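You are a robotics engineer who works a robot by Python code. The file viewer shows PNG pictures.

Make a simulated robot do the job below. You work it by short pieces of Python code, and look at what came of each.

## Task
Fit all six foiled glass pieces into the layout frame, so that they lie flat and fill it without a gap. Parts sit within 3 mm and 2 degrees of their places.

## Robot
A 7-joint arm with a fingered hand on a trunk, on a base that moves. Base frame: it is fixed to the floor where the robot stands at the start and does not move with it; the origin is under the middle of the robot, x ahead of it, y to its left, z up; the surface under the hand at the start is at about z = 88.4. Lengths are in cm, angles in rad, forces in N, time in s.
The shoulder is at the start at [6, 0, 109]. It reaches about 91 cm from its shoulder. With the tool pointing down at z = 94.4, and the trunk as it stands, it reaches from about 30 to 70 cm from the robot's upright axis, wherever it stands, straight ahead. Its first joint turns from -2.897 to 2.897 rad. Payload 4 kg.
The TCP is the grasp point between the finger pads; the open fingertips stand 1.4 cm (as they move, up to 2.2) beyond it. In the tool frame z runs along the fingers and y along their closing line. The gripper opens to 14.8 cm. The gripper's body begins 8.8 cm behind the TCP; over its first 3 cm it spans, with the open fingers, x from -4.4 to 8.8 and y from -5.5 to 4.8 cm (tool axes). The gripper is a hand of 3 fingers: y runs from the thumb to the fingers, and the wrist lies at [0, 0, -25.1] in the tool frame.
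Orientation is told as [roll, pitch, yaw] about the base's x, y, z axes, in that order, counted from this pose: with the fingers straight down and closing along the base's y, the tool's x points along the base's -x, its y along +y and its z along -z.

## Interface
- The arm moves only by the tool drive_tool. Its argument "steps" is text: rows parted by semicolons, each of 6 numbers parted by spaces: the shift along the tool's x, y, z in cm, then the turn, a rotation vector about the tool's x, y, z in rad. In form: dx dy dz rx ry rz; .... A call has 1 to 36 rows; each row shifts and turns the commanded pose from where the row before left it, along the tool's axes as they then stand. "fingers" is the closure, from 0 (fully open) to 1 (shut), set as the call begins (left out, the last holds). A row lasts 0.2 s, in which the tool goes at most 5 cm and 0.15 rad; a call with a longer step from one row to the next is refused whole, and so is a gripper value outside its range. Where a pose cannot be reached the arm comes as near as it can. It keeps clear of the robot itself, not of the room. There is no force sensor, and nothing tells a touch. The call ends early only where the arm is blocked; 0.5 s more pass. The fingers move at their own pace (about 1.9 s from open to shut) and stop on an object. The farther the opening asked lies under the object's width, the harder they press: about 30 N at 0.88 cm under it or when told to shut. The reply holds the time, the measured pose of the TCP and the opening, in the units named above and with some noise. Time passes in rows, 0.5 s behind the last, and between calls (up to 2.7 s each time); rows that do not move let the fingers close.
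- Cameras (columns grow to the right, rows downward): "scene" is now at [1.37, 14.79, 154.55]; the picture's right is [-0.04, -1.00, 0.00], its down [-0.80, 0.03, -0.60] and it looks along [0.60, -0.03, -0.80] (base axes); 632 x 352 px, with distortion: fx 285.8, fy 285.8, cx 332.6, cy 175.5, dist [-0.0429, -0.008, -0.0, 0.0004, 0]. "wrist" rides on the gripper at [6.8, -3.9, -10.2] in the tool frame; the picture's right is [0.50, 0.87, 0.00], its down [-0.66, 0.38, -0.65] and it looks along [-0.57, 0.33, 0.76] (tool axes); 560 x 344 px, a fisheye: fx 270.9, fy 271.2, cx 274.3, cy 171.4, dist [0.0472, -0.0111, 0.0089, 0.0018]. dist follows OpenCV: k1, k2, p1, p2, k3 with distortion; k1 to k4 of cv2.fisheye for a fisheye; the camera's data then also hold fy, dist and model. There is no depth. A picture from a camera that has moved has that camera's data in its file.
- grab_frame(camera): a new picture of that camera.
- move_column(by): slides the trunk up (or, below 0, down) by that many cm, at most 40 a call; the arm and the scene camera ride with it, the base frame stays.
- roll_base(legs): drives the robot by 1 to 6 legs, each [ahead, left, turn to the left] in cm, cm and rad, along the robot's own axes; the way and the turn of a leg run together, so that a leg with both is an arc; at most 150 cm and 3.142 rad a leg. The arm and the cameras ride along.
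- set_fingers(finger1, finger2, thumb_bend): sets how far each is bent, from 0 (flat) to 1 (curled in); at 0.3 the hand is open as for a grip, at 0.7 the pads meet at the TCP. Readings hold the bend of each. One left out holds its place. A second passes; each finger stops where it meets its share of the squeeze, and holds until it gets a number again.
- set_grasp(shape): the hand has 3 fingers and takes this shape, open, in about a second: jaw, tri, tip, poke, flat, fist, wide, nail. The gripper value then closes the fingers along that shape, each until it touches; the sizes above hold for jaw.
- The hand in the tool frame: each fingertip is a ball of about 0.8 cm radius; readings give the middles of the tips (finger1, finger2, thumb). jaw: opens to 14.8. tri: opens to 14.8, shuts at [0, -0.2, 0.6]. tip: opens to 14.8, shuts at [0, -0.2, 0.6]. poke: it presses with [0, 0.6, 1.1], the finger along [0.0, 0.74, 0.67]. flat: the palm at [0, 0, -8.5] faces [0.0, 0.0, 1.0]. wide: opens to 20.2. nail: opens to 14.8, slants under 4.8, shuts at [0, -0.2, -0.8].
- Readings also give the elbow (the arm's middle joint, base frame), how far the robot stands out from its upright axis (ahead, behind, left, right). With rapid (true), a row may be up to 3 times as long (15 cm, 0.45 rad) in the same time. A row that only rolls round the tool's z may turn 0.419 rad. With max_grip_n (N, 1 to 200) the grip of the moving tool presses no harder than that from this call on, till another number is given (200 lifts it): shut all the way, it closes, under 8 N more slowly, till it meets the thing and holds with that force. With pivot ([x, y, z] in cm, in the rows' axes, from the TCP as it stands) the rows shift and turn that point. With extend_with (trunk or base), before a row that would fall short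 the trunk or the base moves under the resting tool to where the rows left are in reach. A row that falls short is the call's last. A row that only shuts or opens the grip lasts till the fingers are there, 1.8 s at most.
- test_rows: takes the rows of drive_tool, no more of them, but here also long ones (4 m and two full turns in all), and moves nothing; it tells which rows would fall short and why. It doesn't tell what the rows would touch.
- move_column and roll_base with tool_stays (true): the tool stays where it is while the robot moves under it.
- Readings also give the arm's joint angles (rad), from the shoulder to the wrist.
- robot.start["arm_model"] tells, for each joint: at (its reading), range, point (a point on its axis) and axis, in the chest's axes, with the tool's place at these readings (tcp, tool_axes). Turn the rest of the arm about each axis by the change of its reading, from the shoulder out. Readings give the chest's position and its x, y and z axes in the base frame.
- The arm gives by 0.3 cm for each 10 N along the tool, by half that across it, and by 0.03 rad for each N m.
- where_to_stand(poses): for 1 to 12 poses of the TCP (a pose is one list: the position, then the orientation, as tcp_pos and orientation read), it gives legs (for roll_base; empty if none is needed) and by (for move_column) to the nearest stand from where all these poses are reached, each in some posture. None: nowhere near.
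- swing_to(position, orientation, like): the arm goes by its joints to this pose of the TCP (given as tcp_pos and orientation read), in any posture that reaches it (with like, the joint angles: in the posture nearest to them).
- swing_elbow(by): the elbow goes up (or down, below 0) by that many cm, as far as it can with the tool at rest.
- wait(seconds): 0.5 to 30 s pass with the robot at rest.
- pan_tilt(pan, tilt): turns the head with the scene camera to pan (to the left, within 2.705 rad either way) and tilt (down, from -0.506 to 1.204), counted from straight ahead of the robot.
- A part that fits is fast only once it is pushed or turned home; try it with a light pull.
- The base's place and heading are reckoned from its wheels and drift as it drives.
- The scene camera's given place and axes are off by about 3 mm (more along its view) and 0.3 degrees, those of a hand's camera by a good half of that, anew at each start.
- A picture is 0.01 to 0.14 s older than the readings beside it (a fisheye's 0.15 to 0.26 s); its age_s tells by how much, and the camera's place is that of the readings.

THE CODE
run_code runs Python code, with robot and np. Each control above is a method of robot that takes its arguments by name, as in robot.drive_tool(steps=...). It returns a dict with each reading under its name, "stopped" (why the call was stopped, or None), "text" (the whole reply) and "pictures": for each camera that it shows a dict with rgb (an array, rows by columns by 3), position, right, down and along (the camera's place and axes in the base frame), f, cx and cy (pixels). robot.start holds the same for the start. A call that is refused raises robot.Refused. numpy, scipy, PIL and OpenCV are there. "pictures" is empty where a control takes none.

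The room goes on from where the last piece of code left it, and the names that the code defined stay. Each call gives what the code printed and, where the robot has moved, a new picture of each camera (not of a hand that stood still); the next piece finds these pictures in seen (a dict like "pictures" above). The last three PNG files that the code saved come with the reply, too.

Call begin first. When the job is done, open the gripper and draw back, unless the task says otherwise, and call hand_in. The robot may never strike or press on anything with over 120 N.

Request:
begin()

```text
The code runs in /workdir/runs/start0.
time_s: 0.0
tcp_pos: [44.51, 5.88, 113.13]
orientation: [0.001, 0.001, -0.001]
width: 14.81
shape: jaw
bend: [0.3, 0.3, 0.3]
fingertips: [[7.13, 4.11, 0.68], [-7.09, 4.12, 0.69], [-0.03, -8.22, 0.61]]
joint angles: [-0.38, 0.091, -0.244, 1.716, 0.023, 1.337, -1.44]
elbow: [12.63, 1.51, 142.02]
trunk travel left (down, up): [-52.5, 6.5]
robot x, y, heading: [0.39, -0.38, -0.001]
stands out: [52.8, 28.5, 32.9, 26.1]
chest position: [-0.05, -0.01, 108.92]
chest axes: [[1.0, 0.0, 0.0], [0.0, 1.0, -0.0001], [0.0, 0.0001, 1.0]]
head pan, tilt: [-0.042, 0.932]
at 0 s; pictures: scene, wrist
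```

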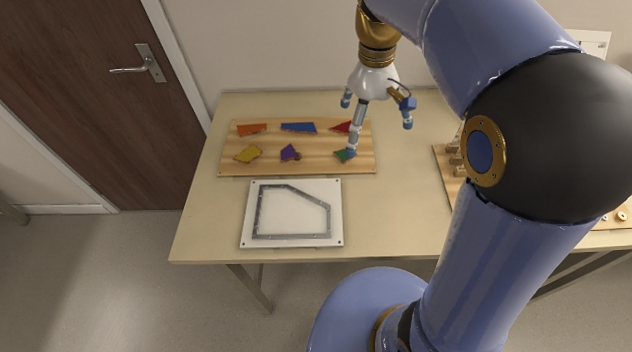

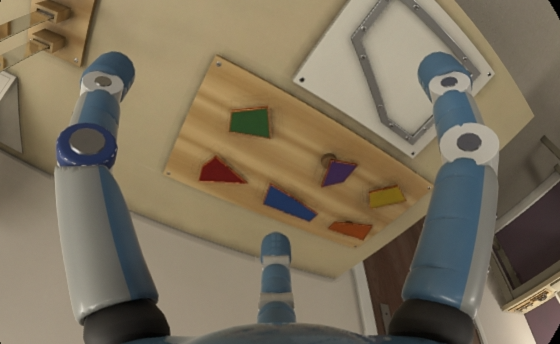

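```python
import cv2, json
from PIL import Image
s=robot.start
for k,v in s.items():
    if k!='pictures': print(k, v)
for c,p in s['pictures'].items():
    print(c,{k:(v if k!='rgb' else v.shape) for k,v in p.items()})
im=s['pictures']['scene']['rgb']
Image.fromarray(im[90:270,190:410]).resize((1320,1080),Image.BICUBIC).save('a.png')
im=s['pictures']['wrist']['rgb']
Image.fromarray(im).resize((1680,1032),Image.BICUBIC).save('b.png')
```

```text
stopped None
text time_s: 0.0
tcp_pos: [44.51, 5.88, 113.13]
orientation: [0.001, 0.001, -0.001]
width: 14.81
shape: jaw
bend: [0.3, 0.3, 0.3]
fingertips: [[7.13, 4.11, 0.68], [-7.09, 4.12, 0.69], [-0.03, -8.22, 0.61]]
joint angles: [-0.38, 0.091, -0.244, 1.716, 0.023, 1.337, -1.44]
elbow: [12.63, 1.51, 142.02]
trunk travel left (down, up): [-52.5, 6.5]
robot x, y, heading: [0.39, -0.38, -0.001]
stands out: [52.8, 28.5, 32.9, 26.1]
chest position: [-0.05, -0.01, 108.92]
chest axes: [[1.0, 0.0, 0.0], [0.0, 1.0, -0.0001], [0.0, 0.0001, 1.0]]
head pan, tilt: [-0.042, 0.932]
time_s 0.0
tcp_pos [44.51, 5.88, 113.13]
orientation [0.001, 0.001, -0.001]
width 14.81
shape jaw
bend [0.3, 0.3, 0.3]
fingertips [[7.13, 4.11, 0.68], [-7.09, 4.12, 0.69], [-0.03, -8.22, 0.61]]
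joint angles [-0.38, 0.091, -0.244, 1.716, 0.023, 1.337, -1.44]
elbow [12.63, 1.51, 142.02]
trunk travel left (down, up) [-52.5, 6.5]
robot x, y, heading [0.39, -0.38, -0.001]
stands out [52.8, 28.5, 32.9, 26.1]
chest position [-0.05, -0.01, 108.92]
chest axes [[1.0, 0.0, 0.0], [0.0, 1.0, -0.0001], [0.0, 0.0001, 1.0]]
head pan, tilt [-0.042, 0.932]
arm_model {'at': [-0.38013, 0.09163, -0.2447, 1.71583, 0.02286, 1.33692, -1.43955], 'range': [[-2.86234, 2.86234], [-1.46608, 2.05949], [-2.56563, 2.56563], [0.03491, 2.56563], [-2.86234, 2.86234], [-2.00713, 2.00713], [-3.00197, 3.00197]], 'point': [[6.0, -0.01, -16.17], [6.0, -0.01, 0.02], [6.85, 0.33, 10.08], [12.46, 1.62, 33.21], [23.27, 3.13, 34.37], [44.48, 5.93, 29.27], [44.48, 5.93, 22.27]], 'axis': [[0.0, 0.0001, -1.0], [-0.3711, 0.9286, 0.0001], [0.0849, 0.0339, 0.9958], [-0.136, 0.9905, -0.0221], [0.9644, 0.1273, -0.2318], [-0.1308, 0.9914, 0.0001], [0.0, 0.0001, -1.0]], 'slides': [False, False, False, False, False, False, False], 'tcp': [44.47, 5.93, 4.2], 'tool_axes': [[-1.0, 0.0001, 0.0], [0.0001, 1.0, 0.0001], [0.0, 0.0001, -1.0]]}
scene {'position': array([  1.37,  14.79, 154.55]), 'right': array([-4.190e-02, -9.991e-01,  1.000e-04]), 'down': array([-0.8025,  0.0336, -0.5957]), 'along': array([ 0.5952, -0.025 , -0.8032]), 'f': 285.8, 'cx': 332.6, 'cy': 175.5, 'fy': 285.8, 'dist': array([-0.0429, -0.008 , -0.    ,  0.0004,  0.    ]), 'model': 'radial', 'age_s': 0.047, 'rgb': (352, 632, 3)}
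wrist {'position': array([ 37.62,   2.07, 123.39]), 'right': array([-4.999e-01,  8.661e-01, -4.000e-04]), 'down': array([0.6559, 0.3788, 0.6529]), 'along': array([ 0.5657,  0.3262, -0.7574]), 'f': 270.9, 'cx': 274.3, 'cy': 171.4, 'fy': 271.2, 'dist': array([ 0.0472, -0.0111,  0.0089,  0.0018]), 'model': 'fisheye', 'age_s': 0.196, 'rgb': (344, 560, 3)}
at 0 s; pictures: a.png, b.png
```

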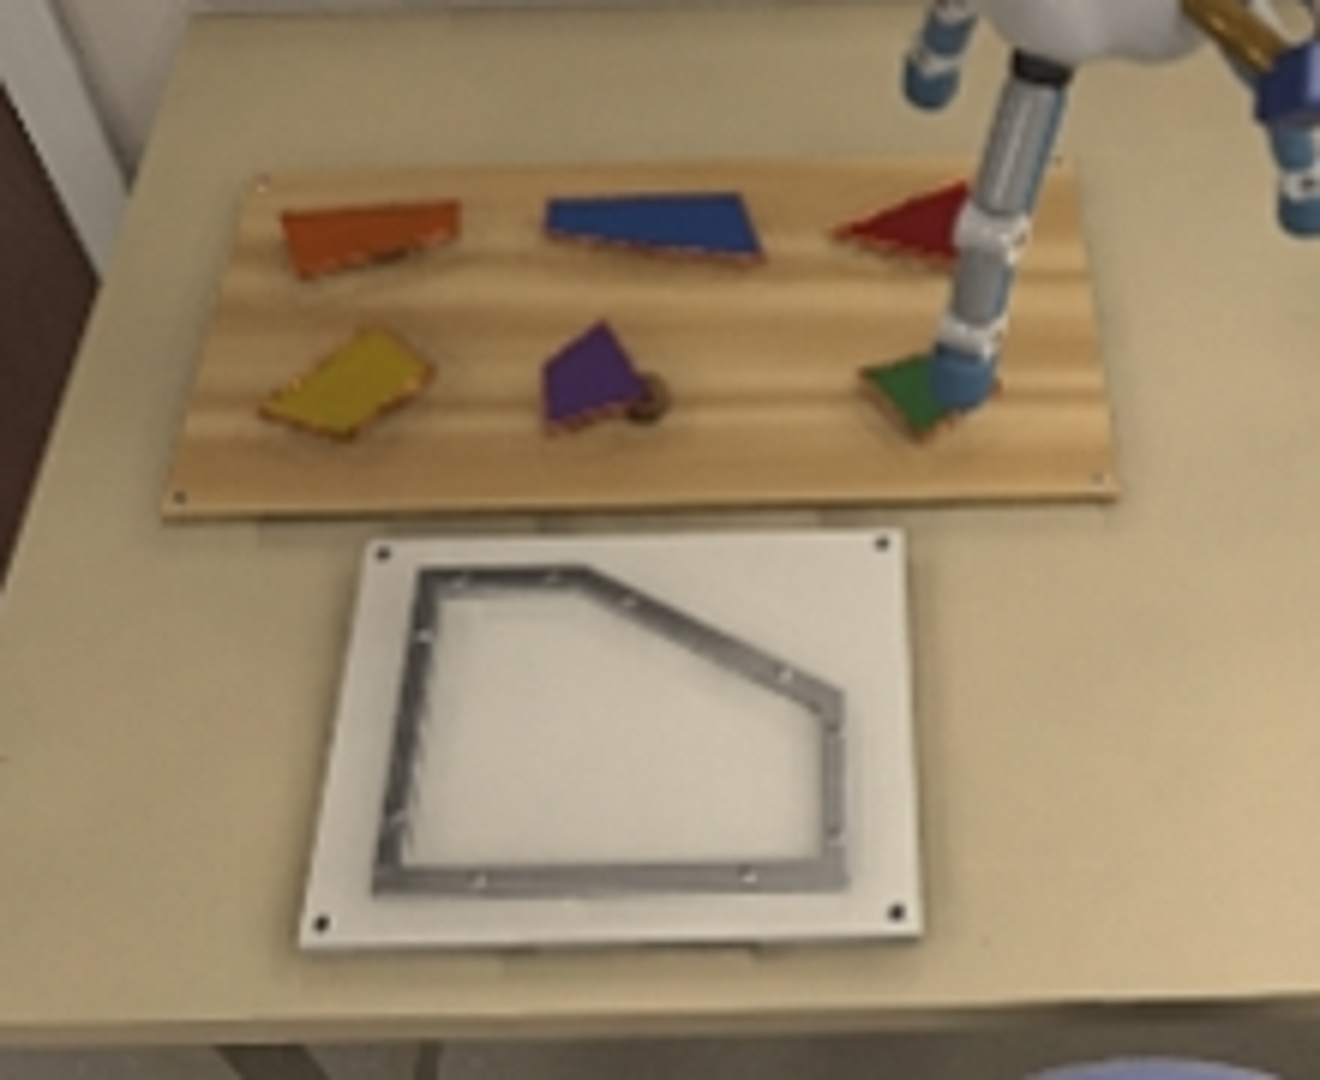

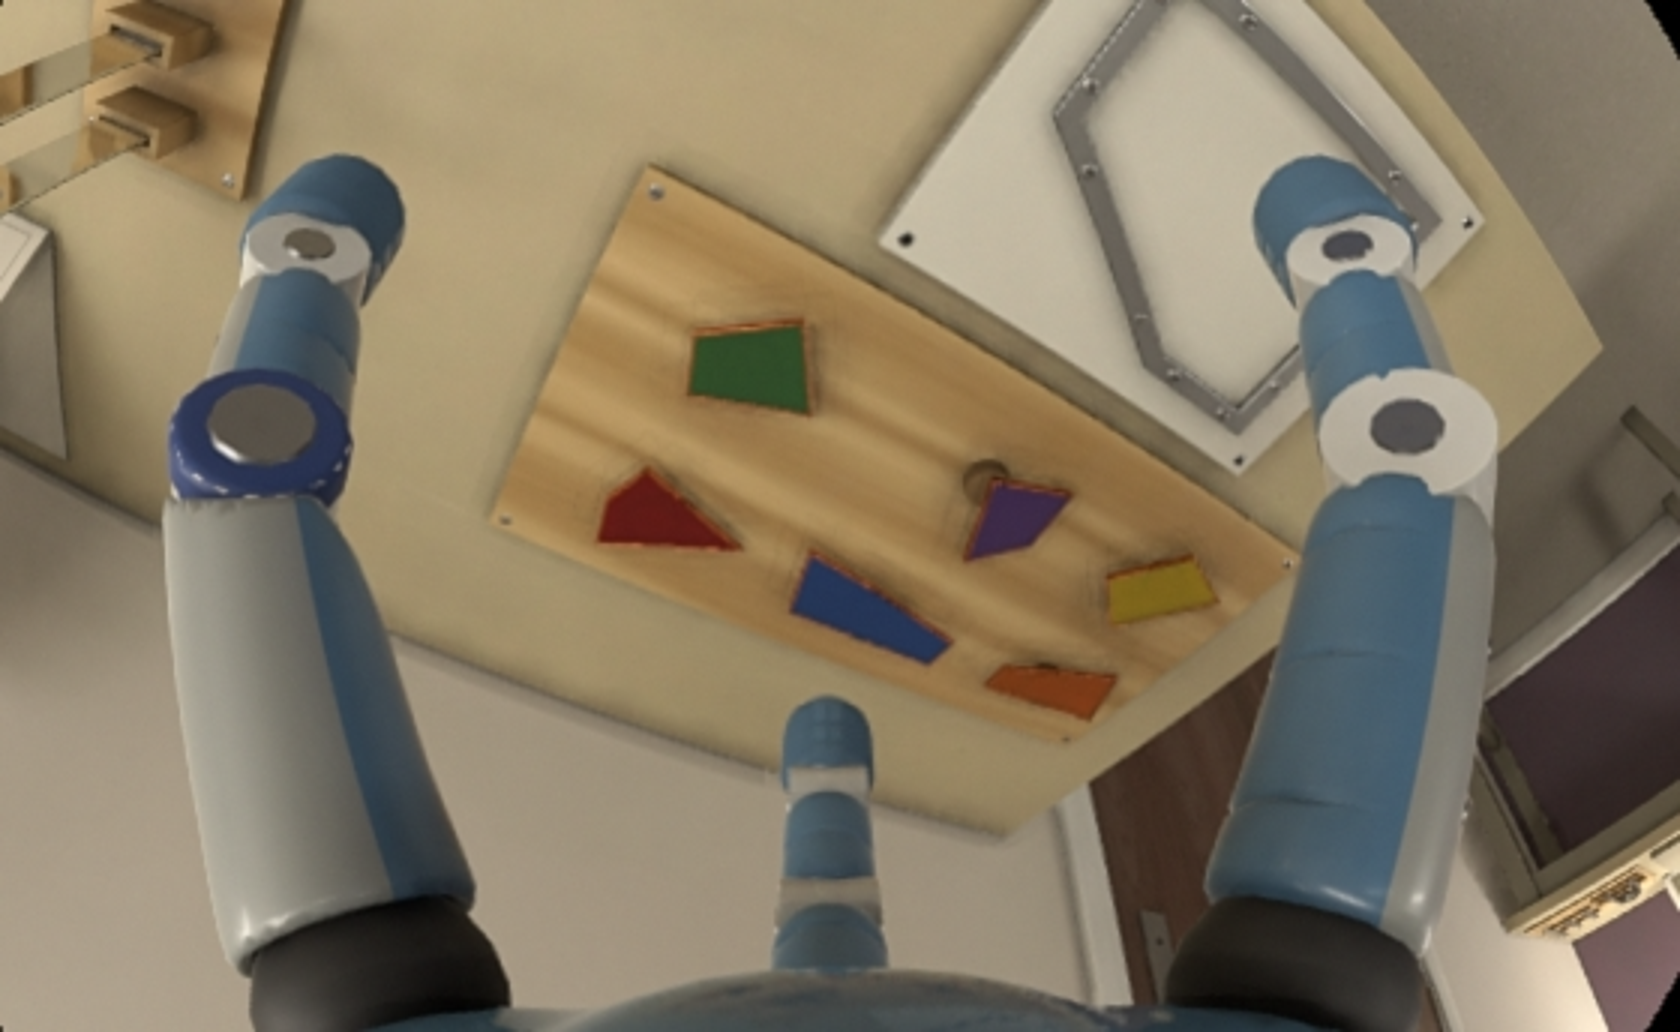

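```python
from scipy.spatial.transform import Rotation as Rot
from scipy.optimize import least_squares
from PIL import ImageDraw
R0=np.diag([-1.,1,-1])
def Rof(o): return Rot.from_euler('xyz',o).as_matrix()@R0
def oof(R): return Rot.from_matrix(R@R0.T).as_euler('xyz')
def camR(p):
    M=np.array([p['right'],p['down'],p['along']],float)
    U,S,Vt=np.linalg.svd(M); return U@Vt
def proj(p,P):
    P=np.asarray(P,float); sh=P.shape[:-1]; P=P.reshape(-1,3)
    Q=(P-p['position'])@camR(p).T
    d=p['dist']
    if p['model']=='fisheye':
        r=np.hypot(Q[:,0],Q[:,1]); th=np.arctan2(r,Q[:,2])
        td=th*(1+d[0]*th**2+d[1]*th**4+d[2]*th**6+d[3]*th**8)
        s=td/np.maximum(r,1e-9); x=Q[:,0]*s; y=Q[:,1]*s
    else:
        a=Q[:,0]/Q[:,2]; b=Q[:,1]/Q[:,2]; r2=a*a+b*b
        k=1+d[0]*r2+d[1]*r2**2+d[4]*r2**3
        x=a*k+2*d[2]*a*b+d[3]*(r2+2*a*a); y=b*k+d[2]*(r2+2*b*b)+2*d[3]*a*b
    return np.stack([p['f']*x+p['cx'],p['fy']*y+p['cy']],-1).reshape(sh+(2,))
def rays(p,uv):
    uv=np.asarray(uv,float).reshape(-1,2); d=p['dist']
    x=(uv[:,0]-p['cx'])/p['f']; y=(uv[:,1]-p['cy'])/p['fy']
    if p['model']=='fisheye':
        td=np.hypot(x,y); th=td.copy()
        for i in range(20): th=td/(1+d[0]*th**2+d[1]*th**4+d[2]*th**6+d[3]*th**8)
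        s=np.sin(th)/np.maximum(td,1e-9); Q=np.stack([x*s,y*s,np.cos(th)],-1)
    else:
        a=x.copy();b=y.copy()
        for i in range(20):
            r2=a*a+b*b;k=1+d[0]*r2+d[1]*r2**2+d[4]*r2**3
            a,b=(x-2*d[2]*a*b-d[3]*(r2+2*a*a))/k,(y-d[2]*(r2+2*b*b)-2*d[3]*a*b)/k
        Q=np.stack([a,b,np.ones_like(a)],-1); Q/=np.linalg.norm(Q,axis=1)[:,None]
    return Q@camR(p)
def unproj(p,uv,z):
    D=rays(p,uv); t=(z-p['position'][2])/D[:,2]
    return p['position']+D*t[:,None]
def tri(ps,uvs):
    A=np.zeros((3,3));b=np.zeros(3)
    for p,uv in zip(ps,uvs):
        d=rays(p,uv)[0]; M=np.eye(3)-np.outer(d,d); A+=M;b+=M@p['position']
    X=np.linalg.solve(A,b)
    return X,[np.round(proj(p,X)-uv,2) for p,uv in zip(ps,uvs)]
def ortho(p,xr,yr,z,res=20):
    # up = +x, left = +y
    xs=xr[1]-np.arange(int((xr[1]-xr[0])*res))/res; ys=yr[1]-np.arange(int((yr[1]-yr[0])*res))/res
    X,Y=np.meshgrid(xs,ys,indexing='ij')
    uv=proj(p,np.stack([X,Y,np.full_like(X,z)],-1)).astype(np.float32)
    return cv2.remap(p['rgb'],uv[...,0],uv[...,1],cv2.INTER_CUBIC)
def grid(im,xr,yr,res,step=5):
    I=Image.fromarray(im); d=ImageDraw.Draw(I)
    for x in np.arange(np.ceil(xr[0]/step)*step,xr[1],step):
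        r=(xr[1]-x)*res; d.line([(0,r),(14,r)],fill=(255,0,0)); d.text((16,r-5),'%g'%x,fill=(255,0,0))
        for y in np.arange(np.ceil(yr[0]/step)*step,yr[1],step):
            c=(yr[1]-y)*res; d.line([(c-3,r),(c+3,r)],fill=(0,255,255)); d.line([(c,r-3),(c,r+3)],fill=(0,255,255))
    for y in np.arange(np.ceil(yr[0]/step)*step,yr[1],step):
        c=(yr[1]-y)*res; d.line([(c,0),(c,14)],fill=(255,0,0)); d.text((c-5,16),'%g'%y,fill=(255,0,0))
    return I
S0=s['pictures']['scene'];W0=s['pictures']['wrist']
def sc(u,v): return np.array([190+(u+.5)/6-.5,90+(v+.5)/6-.5])
def wr(u,v): return np.array([(u+.5)/3-.5,(v+.5)/3-.5])
for n,a,b in [('boardNR',(1098,480),(656,191)),('boardNL',(180,497),(1287,564)),('boardFL',(263,184),(1066,740)),('boardFR',(1058,162),(504,521)),('plFR',(881,543),(906,239)),('plFL',(383,553),(1239,461)),('plNL',(321,923),(1467,223))]:
    print(n,tri([S0,W0],[sc(*a),wr(*b)]))
xr=(25,75);yr=(-5,50)
grid(ortho(S0,xr,yr,88.4),xr,yr,20).save('a.png')
grid(ortho(W0,xr,yr,88.4),xr,yr,20).save('b.png')
```

```text
boardNR (array([50.21633174,  1.36903893, 90.7474111 ]), [array([0.23, 0.1 ]), array([0.34, 0.46])])
boardNL (array([51.87847111, 45.14457746, 89.32499315]), [array([0.34, 0.8 ]), array([-0.08,  1.26])])
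boardFL (array([74.15369239, 45.02206603, 89.02298291]), [array([0.08, 0.54]), array([-0.2 ,  0.73])])
boardFR (array([70.89339044,  0.97786942, 91.59194126]), [array([0.31, 0.98]), array([-0.17,  2.  ])])
plFR (array([47.16669647, 11.68610244, 90.37739622]), [array([0.45, 0.39]), array([0.43, 1.2 ])])
plFL (array([47.88443165, 34.77761424, 89.78900123]), [array([0.36, 0.66]), array([0.03, 1.25])])
plNL (array([29.7964788 , 35.12854341, 89.68599776]), [array([0.42, 0.47]), array([0.17, 0.98])])
at 0 s; pictures: a.png, b.png
```

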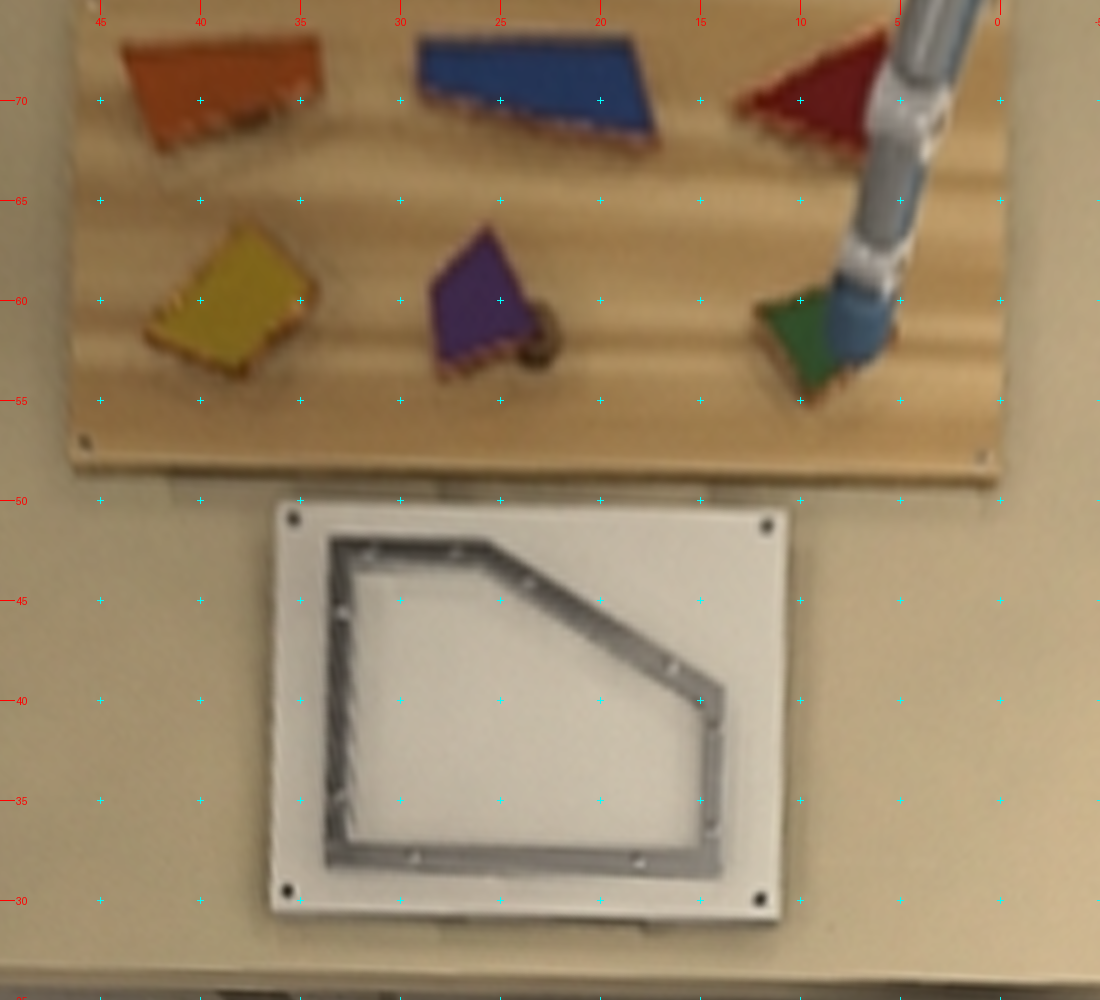

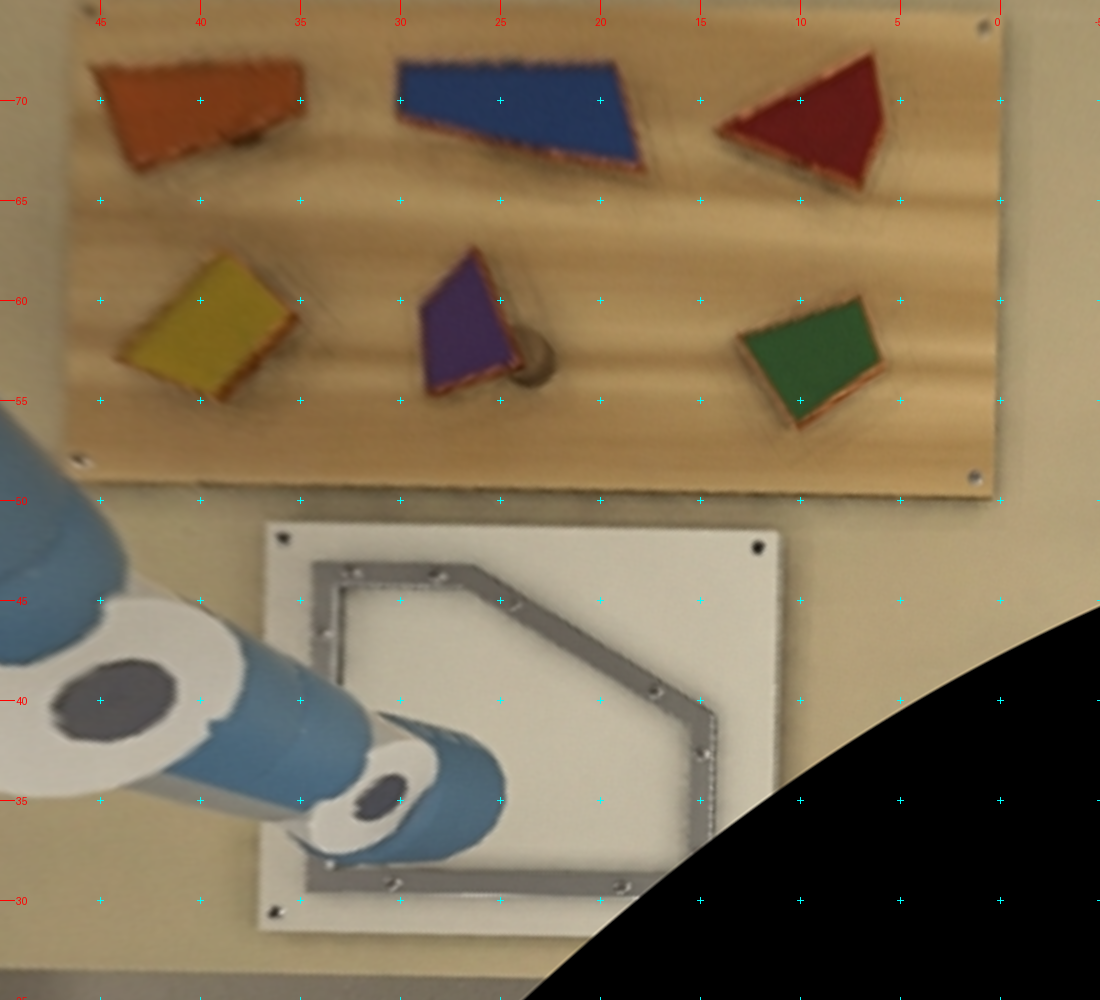

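```python
poses=[[69,38.5,90.5,0,0,0],[68.5,8.5,90.5,0,0,0],[69,23,90.5,0,0,0],[32,31,90.5,0,0,0],[32,17,90.5,0,0,0],[69,38.5,96,0,0,1.57],[68.5,8.5,96,0,0,1.57],[33,24,100,0,0,0]]
try:
    r=robot.where_to_stand(poses=poses); print(r['text'])
except Exception as e: print(e)
r=robot.pan_tilt(pan=0.0,tilt=1.2); print(r['text'])
```

```text
legs: [[30.0, 7.5, 0.0], [0.0, 0.0, 0.262]]
by: -30.0
time_s: 1.2
tcp_pos: [44.51, 5.88, 113.13]
orientation: [0.001, 0.001, -0.001]
width: 14.81
shape: jaw
bend: [0.3, 0.3, 0.3]
fingertips: [[7.13, 4.11, 0.68], [-7.09, 4.12, 0.69], [-0.03, -8.22, 0.61]]
joint angles: [-0.38, 0.091, -0.244, 1.716, 0.023, 1.337, -1.44]
elbow: [12.63, 1.51, 142.02]
trunk travel left (down, up): [-52.5, 6.5]
robot x, y, heading: [0.39, -0.38, -0.001]
stands out: [52.8, 28.5, 32.9, 26.1]
chest position: [-0.05, -0.01, 108.92]
chest axes: [[1.0, 0.0, 0.0], [0.0, 1.0, -0.0001], [0.0, 0.0001, 1.0]]
head pan, tilt: [0.002, 1.199]
at 1 s; pictures: scene, wrist
```

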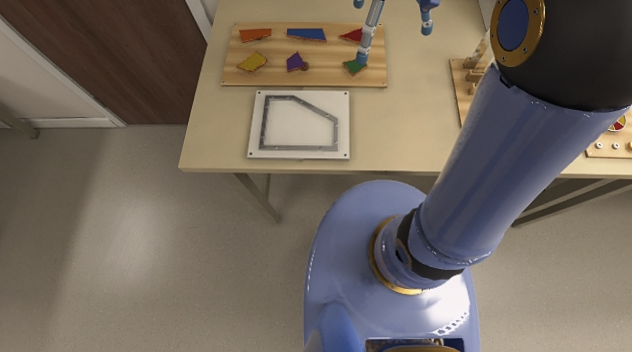

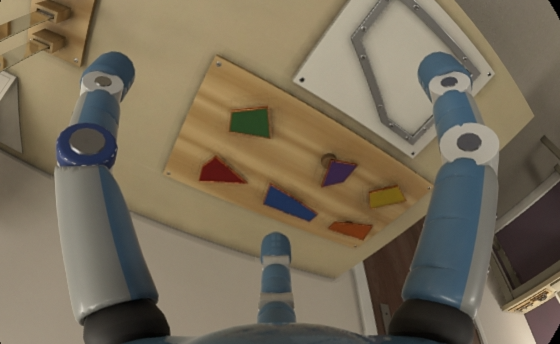

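```python
p=r['pictures']['scene']
print(unproj(p,[[385,180],[350,188],[320,220],[303,300],[480,300]],92), unproj(p,[[385,180]],85), unproj(p,[[180,170],[400,172]],88.4), unproj(p,[[278,222]],0))
AM=s['arm_model']
AX=np.array(AM['axis']);AX/=np.linalg.norm(AX,axis=1)[:,None];PT=np.array(AM['point']);Q0=np.array(AM['at']);RG=np.array(AM['range'])
def fk(q):
    R=np.eye(3);t=np.zeros(3)
    for i in range(7):
        Ri=Rot.from_rotvec(AX[i]*(q[i]-Q0[i])).as_matrix(); ti=PT[i]-Ri@PT[i]
        t=R@ti+t;R=R@Ri
    return R@np.array(AM['tcp'])+t, R@np.array(AM['tool_axes']).T
def ik(P,R,q0):
    def f(q):
        p,Rr=fk(q); return np.r_[p-P,30*Rot.from_matrix(Rr@R.T).as_rotvec(),0.01*(q-q0)]
    o=least_squares(f,np.clip(q0,RG[:,0]+1e-3,RG[:,1]-1e-3),bounds=(RG[:,0],RG[:,1]))
    return o.x,np.linalg.norm(o.fun[:6])
for x in [26,28,30,32,34,66,68,70,71,72,73]:
    q,e=ik(np.array([x,0,90.5-108.92]),R0,Q0); print(x,np.round(q,2),round(e,2))
```

```text
Traceback (most recent call last):
  File "code4", line 2, in <module>
    p=r['pictures']['scene']
      ~~~~~~~~~~~~~^^^^^^^^^
KeyError: 'scene'
at 1 s; pictures: none, as the robot has not moved
```

```python
p=seen['scene']
print(unproj(p,[[385,180],[350,188],[320,220],[303,300],[480,300]],92), unproj(p,[[385,180]],85), unproj(p,[[180,170],[400,172]],88.4), unproj(p,[[278,222]],0))
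AM=s['arm_model']
AX=np.array(AM['axis']);AX/=np.linalg.norm(AX,axis=1)[:,None];PT=np.array(AM['point']);Q0=np.array(AM['at']);RG=np.array(AM['range'])
def fk(q):
    R=np.eye(3);t=np.zeros(3)
    for i in range(7):
        Ri=Rot.from_rotvec(AX[i]*(q[i]-Q0[i])).as_matrix(); ti=PT[i]-Ri@PT[i]
        t=R@ti+t;R=R@Ri
    return R@np.array(AM['tcp'])+t, R@np.array(AM['tool_axes']).T
def ik(P,R,q0):
    def f(q):
        p,Rr=fk(q); return np.r_[p-P,30*Rot.from_matrix(Rr@R.T).as_rotvec(),0.01*(q-q0)]
    o=least_squares(f,np.clip(q0,RG[:,0]+1e-3,RG[:,1]-1e-3),bounds=(RG[:,0],RG[:,1]))
    return o.x,np.linalg.norm(o.fun[:6])
for x in [26,28,30,32,34,66,68,70,71,72,73]:
    q,e=ik(np.array([x,0,90.5-108.92]),R0,Q0); print(x,np.round(q,2),round(e,2))
```

```text
[[ 22.23444284   3.21832643  92.        ]
 [ 20.30994307  11.2183438   92.        ]
 [ 13.02016578  17.83559879  92.        ]
 [ -2.98344924  20.93122922  92.        ]
 [ -3.23546027 -14.21558426  92.        ]] [[24.83837411  1.84966949 85.        ]] [[26.13977566 52.856631   88.4       ]
 [25.65591339 -1.28766133 88.4       ]] [[32.14299944 44.68098469  0.        ]]
26 [-0.27  0.05 -0.27  2.57  0.02  0.61 -1.59] 3.69
28 [-0.27  0.06 -0.28  2.57  0.03  0.56 -1.6 ] 2.18
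30 [-0.27  0.07 -0.28  2.57  0.04  0.52 -1.61] 0.68
32 [-0.28  0.11 -0.29  2.53  0.06  0.51 -1.63] 0.0
34 [-0.26  0.15 -0.28  2.47  0.08  0.53 -1.65] 0.0
66 [-0.08  0.94 -0.16  1.08  0.14  1.13 -1.64] 0.0
68 [-0.07  1.02 -0.15  0.92  0.14  1.21 -1.63] 0.0
70 [-0.05  1.12 -0.15  0.72  0.14  1.31 -1.62] 0.0
71 [-0.04  1.19 -0.14  0.58  0.14  1.38 -1.61] 0.0
72 [-0.02  1.32 -0.14  0.3   0.13  1.52 -1.59] 0.0
73 [-0.02  1.37 -0.21  0.22  0.21  1.54 -1.59] 0.72
at 1 s; pictures: none, as the robot has not moved
```

```python
last=r
def upd(r):
    global last
    last=r
    if r.get('stopped'): print('STOPPED',r['stopped'])
    return r
def cur(): return np.array(last['tcp_pos'],float),Rof(last['orientation'])
def mkrows(P0,Ra,targets,ds=3.0,da=0.11):
    rows=[];Pc=P0.copy();Rc=Ra.copy()
    for P,R in targets:
        P=np.array(P,float); rv=Rot.from_matrix(Rc.T@R).as_rotvec()
        n=int(max(1,np.ceil(np.linalg.norm(P-Pc)/ds),np.ceil(np.linalg.norm(rv)/da)))
        dP=(P-Pc)/n; dR=Rot.from_rotvec(rv/n).as_matrix()
        for i in range(n):
            rows.append(np.r_[Rc.T@dP,rv/n]); Rc=Rc@dR
        Pc=P
    return rows
def txt(rows): return '; '.join(' '.join('%.5f'%v for v in r) for r in rows)
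def run_rows(rows,**kw):
    for i in range(0,len(rows),36):
        r=upd(robot.drive_tool(steps=txt(rows[i:i+36]),**kw))
        if r.get('stopped'): break
    return r
def goto(P,R=None,ds=3.0,da=0.11,**kw):
    P0,Ra=cur()
    if R is None: R=Ra
    return run_rows(mkrows(P0,Ra,[(P,R)],ds,da),**kw)
def Ryaw(deg): return Rof([0,0,np.radians(deg)])
def st():
    print('t',last['time_s'],'tcp',last['tcp_pos'],'ori(deg)',np.round(np.degrees(last['orientation']),2),'w',last['width'],'q',last['joint angles'])
def test(P,R):
    P0,Ra=cur(); print(robot.test_rows(steps=txt(mkrows(P0,Ra,[(P,R)],10,0.3)))['text'])
P0,Ra=cur()
rows=mkrows(P0,Ra,[([38,30,115],Ryaw(-20)),([18,42,115],Ryaw(-60))])
print(robot.test_rows(steps=txt(rows))['text'])
```

```text
every row is in reach
fingertips at the last pose, as now bent (base frame): [[17.9, 50.3, 114.4], [25.0, 38.0, 114.4], [10.8, 38.0, 114.4]]
at 1 s; pictures: scene, wrist
```

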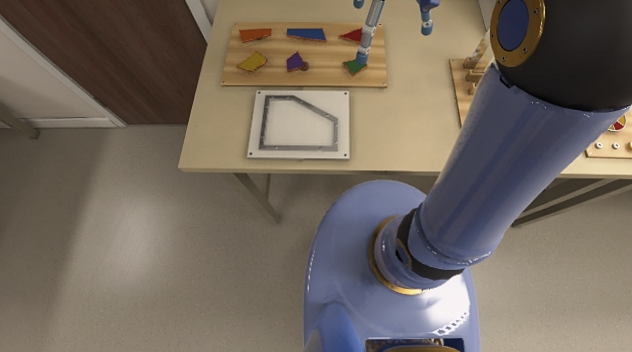

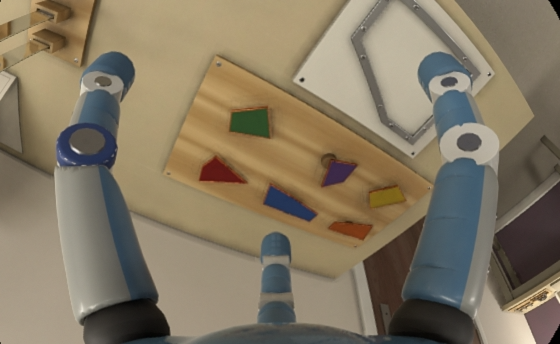

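```python
r=run_rows(rows); print(r['text']); print(r['pictures'].keys())
```

```text
time_s: 5.0
tcp_pos: [18.0, 42.11, 115.04]
orientation: [0.001, -0.009, -1.051]
width: 14.81
shape: jaw
bend: [0.3, 0.3, 0.3]
fingertips: [[7.13, 4.11, 0.68], [-7.09, 4.12, 0.69], [-0.03, -8.22, 0.61]]
joint angles: [-1.159, 0.234, 0.173, 1.478, -0.047, 1.438, 0.812]
elbow: [9.76, 10.62, 141.06]
joints allow a turn about the tool's z of: [2.269, -3.84]
trunk travel left (down, up): [-52.5, 6.5]
robot x, y, heading: [0.39, -0.38, -0.001]
stands out: [26.2, 28.5, 51.1, 26.1]
chest position: [-0.05, -0.02, 108.92]
chest axes: [[1.0, 0.0, 0.0], [0.0, 1.0, 0.0], [0.0, 0.0, 1.0]]
head pan, tilt: [0.002, 1.199]
dict_keys([])
at 5 s; pictures: scene, wrist
```

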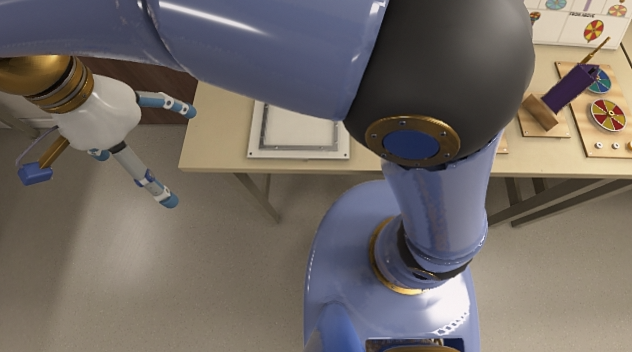

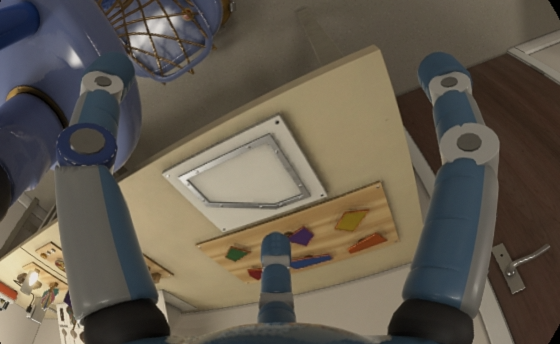

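```python
P0,Ra=cur()
run_rows(mkrows(P0,Ra,[([38,28,115],Ryaw(-20)),([45,0,114],Ryaw(0))]))
r=upd(robot.roll_base(legs=[[0,22.5,0]])); print(r['text'])
r=upd(robot.pan_tilt(pan=-0.3,tilt=0.95))
```

```text
time_s: 11.0
tcp_pos: [45.06, 22.69, 113.48]
orientation: [0.002, 0.006, 0.0]
width: 14.81
shape: jaw
bend: [0.3, 0.3, 0.3]
fingertips: [[7.13, 4.11, 0.68], [-7.09, 4.12, 0.69], [-0.03, -8.22, 0.61]]
joint angles: [-0.227, 0.098, -0.244, 1.696, 0.026, 1.356, -1.595]
elbow: [13.02, 22.87, 142.27]
trunk travel left (down, up): [-52.5, 6.5]
robot x, y, heading: [-0.45, 22.27, -0.004]
stands out: [53.3, 28.5, 33.1, 30.0]
chest position: [0.01, 22.59, 109.02]
chest axes: [[1.0, -0.0014, 0.0], [0.0014, 1.0, -0.0014], [0.0, 0.0014, 1.0]]
head pan, tilt: [0.002, 1.199]
at 12 s; pictures: scene, wrist
```

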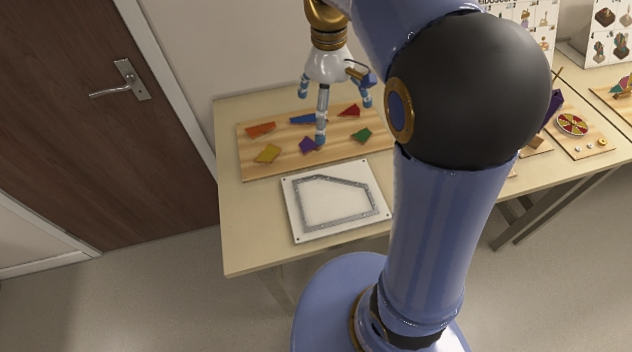

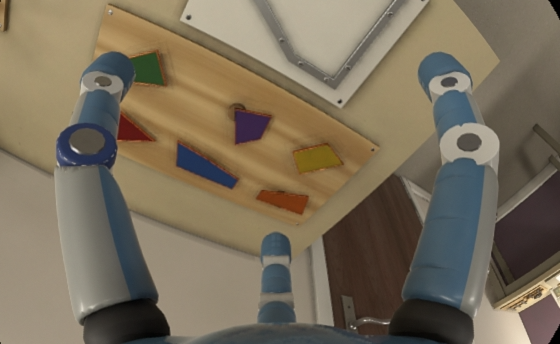

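```python
views=[]
def snap(cam='wrist',keep=True,tag=''):
    r=robot.grab_frame(camera=cam)
    p=dict(r['pictures'][cam]); p['tag']=tag
    if 'tcp_pos' in r: upd(r)
    p['tcp']=np.array(last['tcp_pos']);p['ori']=np.array(last['orientation']);p['tips']=np.array(last['fingertips'])
    if keep: views.append(p)
    return p
def big(p,k=3): return Image.fromarray(p['rgb']).resize((p['rgb'].shape[1]*k,p['rgb'].shape[0]*k),Image.BICUBIC)
goto([57,26,96],Ryaw(0)); st()
r=robot.grab_frame(camera='wrist'); print(r.keys()); print(r['text'])
p=snap(tag='purple0'); big(p).save('a.png')
```

```text
t 14.9 tcp [57.15, 26.01, 96.07] ori(deg) [0.   0.23 0.  ] w 14.81 q [-0.195, 0.595, -0.178, 1.529, 0.117, 1.031, -1.587]
dict_keys(['stopped', 'text', 'taken', 'pictures'])
taken
at 15 s; pictures: scene, wrist, a.png
```

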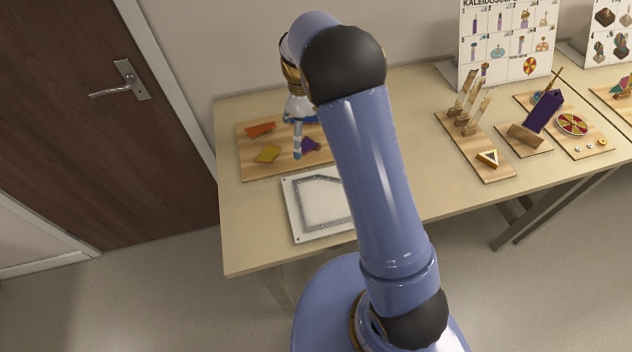

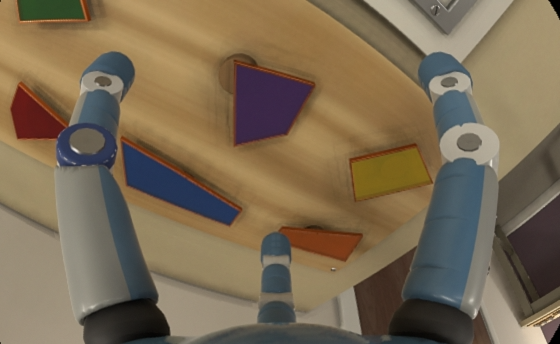

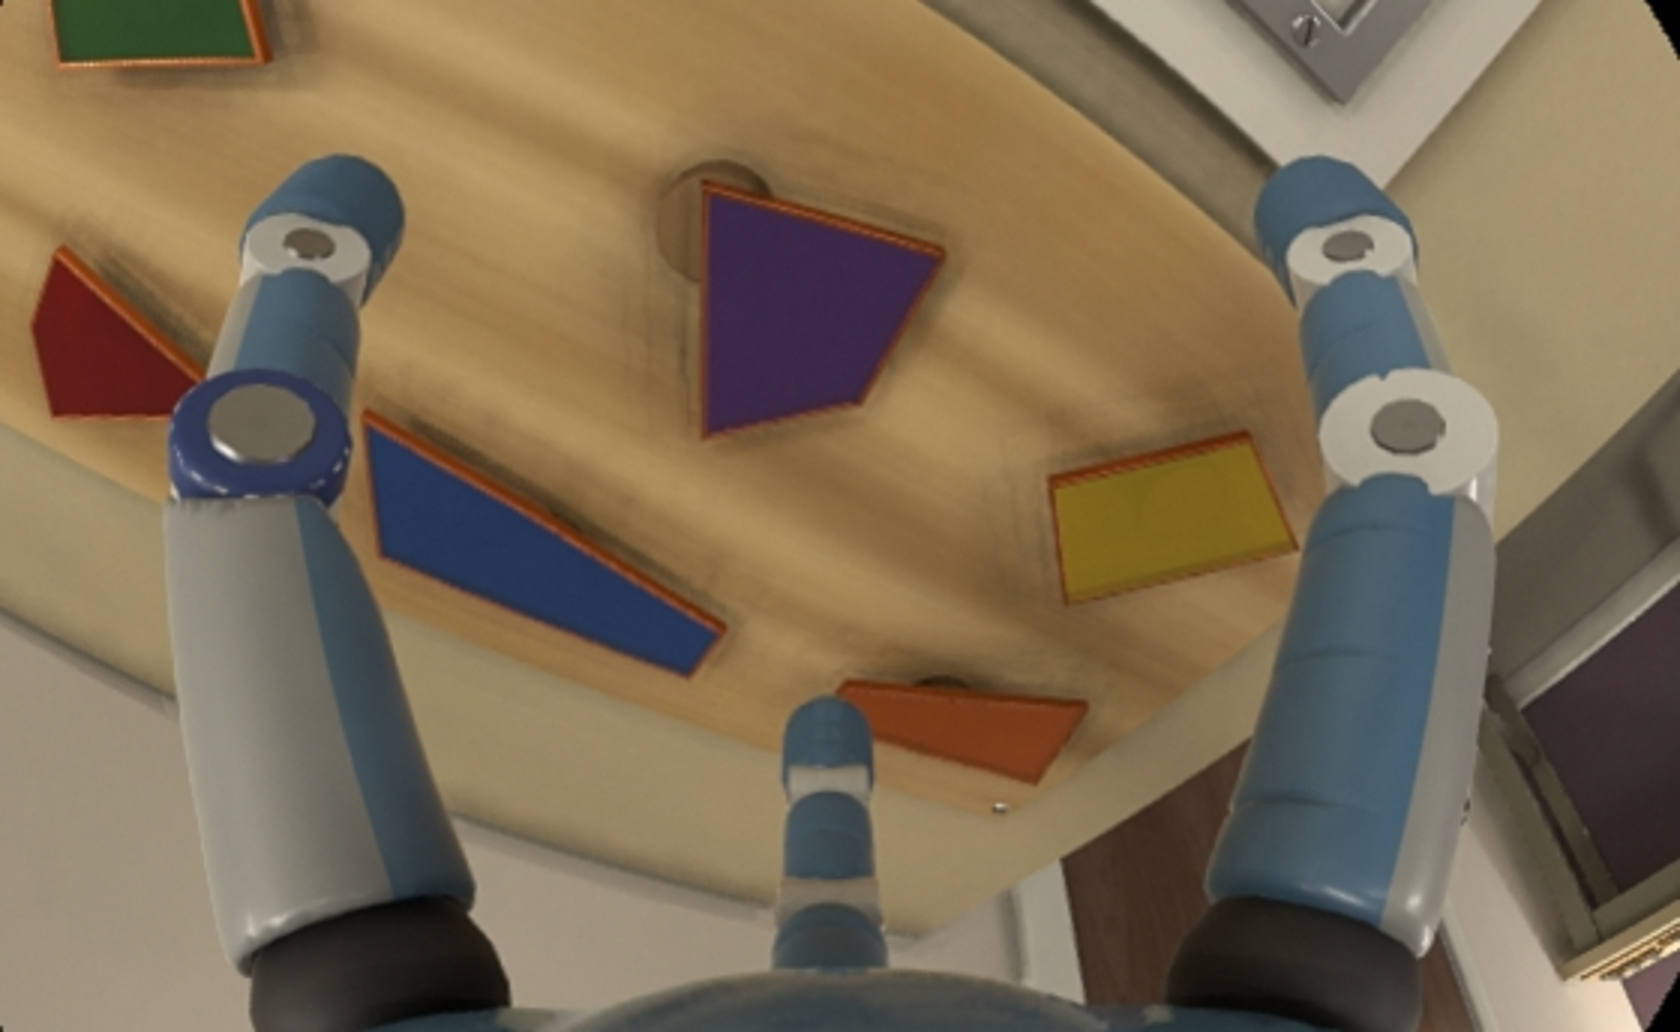

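```python
def montage(ps,k=1,cols=3):
    ims=[np.array(big(p,k)) if isinstance(p,dict) else np.array(p) for p in ps]
    while len(ims)%cols: ims.append(np.zeros_like(ims[0]))
    return Image.fromarray(np.vstack([np.hstack(ims[i:i+cols]) for i in range(0,len(ims),cols)]))
n0=len(views)
for x,y,yaw,tag in [(57,38,0,'yellow0'),(66,37,0,'orange0'),(67,23,0,'blue0'),(66,9,0,'red0'),(57,9,0,'green0'),
                    (57,9,-100,'green1'),(66,9,-100,'red1'),(67,23,-100,'blue1'),(66,37,-100,'orange1'),(57,38,-100,'yellow1'),(57,26,-100,'purple1'),(57,26,-200,'purple2')]:
    if tag=='purple2':
        goto([x,y,96],Ryaw(-150))
    goto([x,y,96],Ryaw(yaw)); st(); snap(tag=tag)
montage(views[n0:]).save('a.png'); big(views[-1]).save('b.png'); big(views[-2]).save('c.png')
```

```text
t 16.3 tcp [56.96, 38.02, 96.08] ori(deg) [-0.11 -0.17  0.  ] w 14.81 q [-0.415, 0.649, -0.173, 1.436, 0.115, 1.063, -1.351]
t 17.4 tcp [65.91, 37.02, 96.01] ori(deg) [-0.06  0.    0.  ] w 14.81 q [-0.304, 0.953, -0.15, 0.874, 0.124, 1.321, -1.386]
t 18.9 tcp [66.88, 22.96, 95.91] ori(deg) [ 0.23 -0.23  0.06] w 14.81 q [-0.072, 0.915, -0.136, 0.946, 0.115, 1.283, -1.618]
t 20.4 tcp [66.03, 8.97, 96.03] ori(deg) [-0.06  0.    0.06] w 14.81 q [0.147, 0.946, -0.166, 0.887, 0.136, 1.318, -1.852]
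t 21.5 tcp [57.08, 9.01, 95.98] ori(deg) [-0.06  0.    0.  ] w 14.81 q [0.143, 0.637, -0.166, 1.459, 0.112, 1.054, -1.906]
t 25.3 tcp [57.1, 9.04, 96.03] ori(deg) [  -0.11    0.11 -100.27] w 14.81 q [-0.119, 0.703, -0.578, 1.454, 0.407, 1.107, -0.354]
t 26.3 tcp [65.98, 8.98, 96.13] ori(deg) [ -0.23  -0.17 -99.92] w 14.81 q [0.0, 0.986, -0.522, 0.894, 0.436, 1.354, -0.239]
t 27.7 tcp [66.98, 23.06, 95.84] ori(deg) [-6.000e-02 -3.400e-01 -9.987e+01] w 14.81 q [-0.253, 0.967, -0.541, 0.951, 0.449, 1.323, -0.023]
t 29.1 tcp [65.98, 37.02, 96.0] ori(deg) [  0.17   0.23 -99.87] w 14.81 q [-0.45, 0.986, -0.508, 0.89, 0.431, 1.346, 0.223]
t 30.3 tcp [57.04, 38.01, 96.06] ori(deg) [  0.29   0.4  -99.81] w 14.81 q [-0.661, 0.71, -0.567, 1.438, 0.407, 1.103, 0.192]
t 32.0 tcp [56.79, 26.04, 96.07] ori(deg) [  -0.23   -0.29 -100.21] w 14.81 q [-0.464, 0.653, -0.574, 1.539, 0.38, 1.068, -0.024]
t 35.9 tcp [57.09, 25.94, 95.81] ori(deg) [6.0000e-02 6.0000e-02 1.5991e+02] w 14.81 q [-0.675, 0.794, -0.946, 1.536, 0.681, 1.166, 1.515]
at 36 s; pictures: scene, wrist, a.png, b.png, c.png
```

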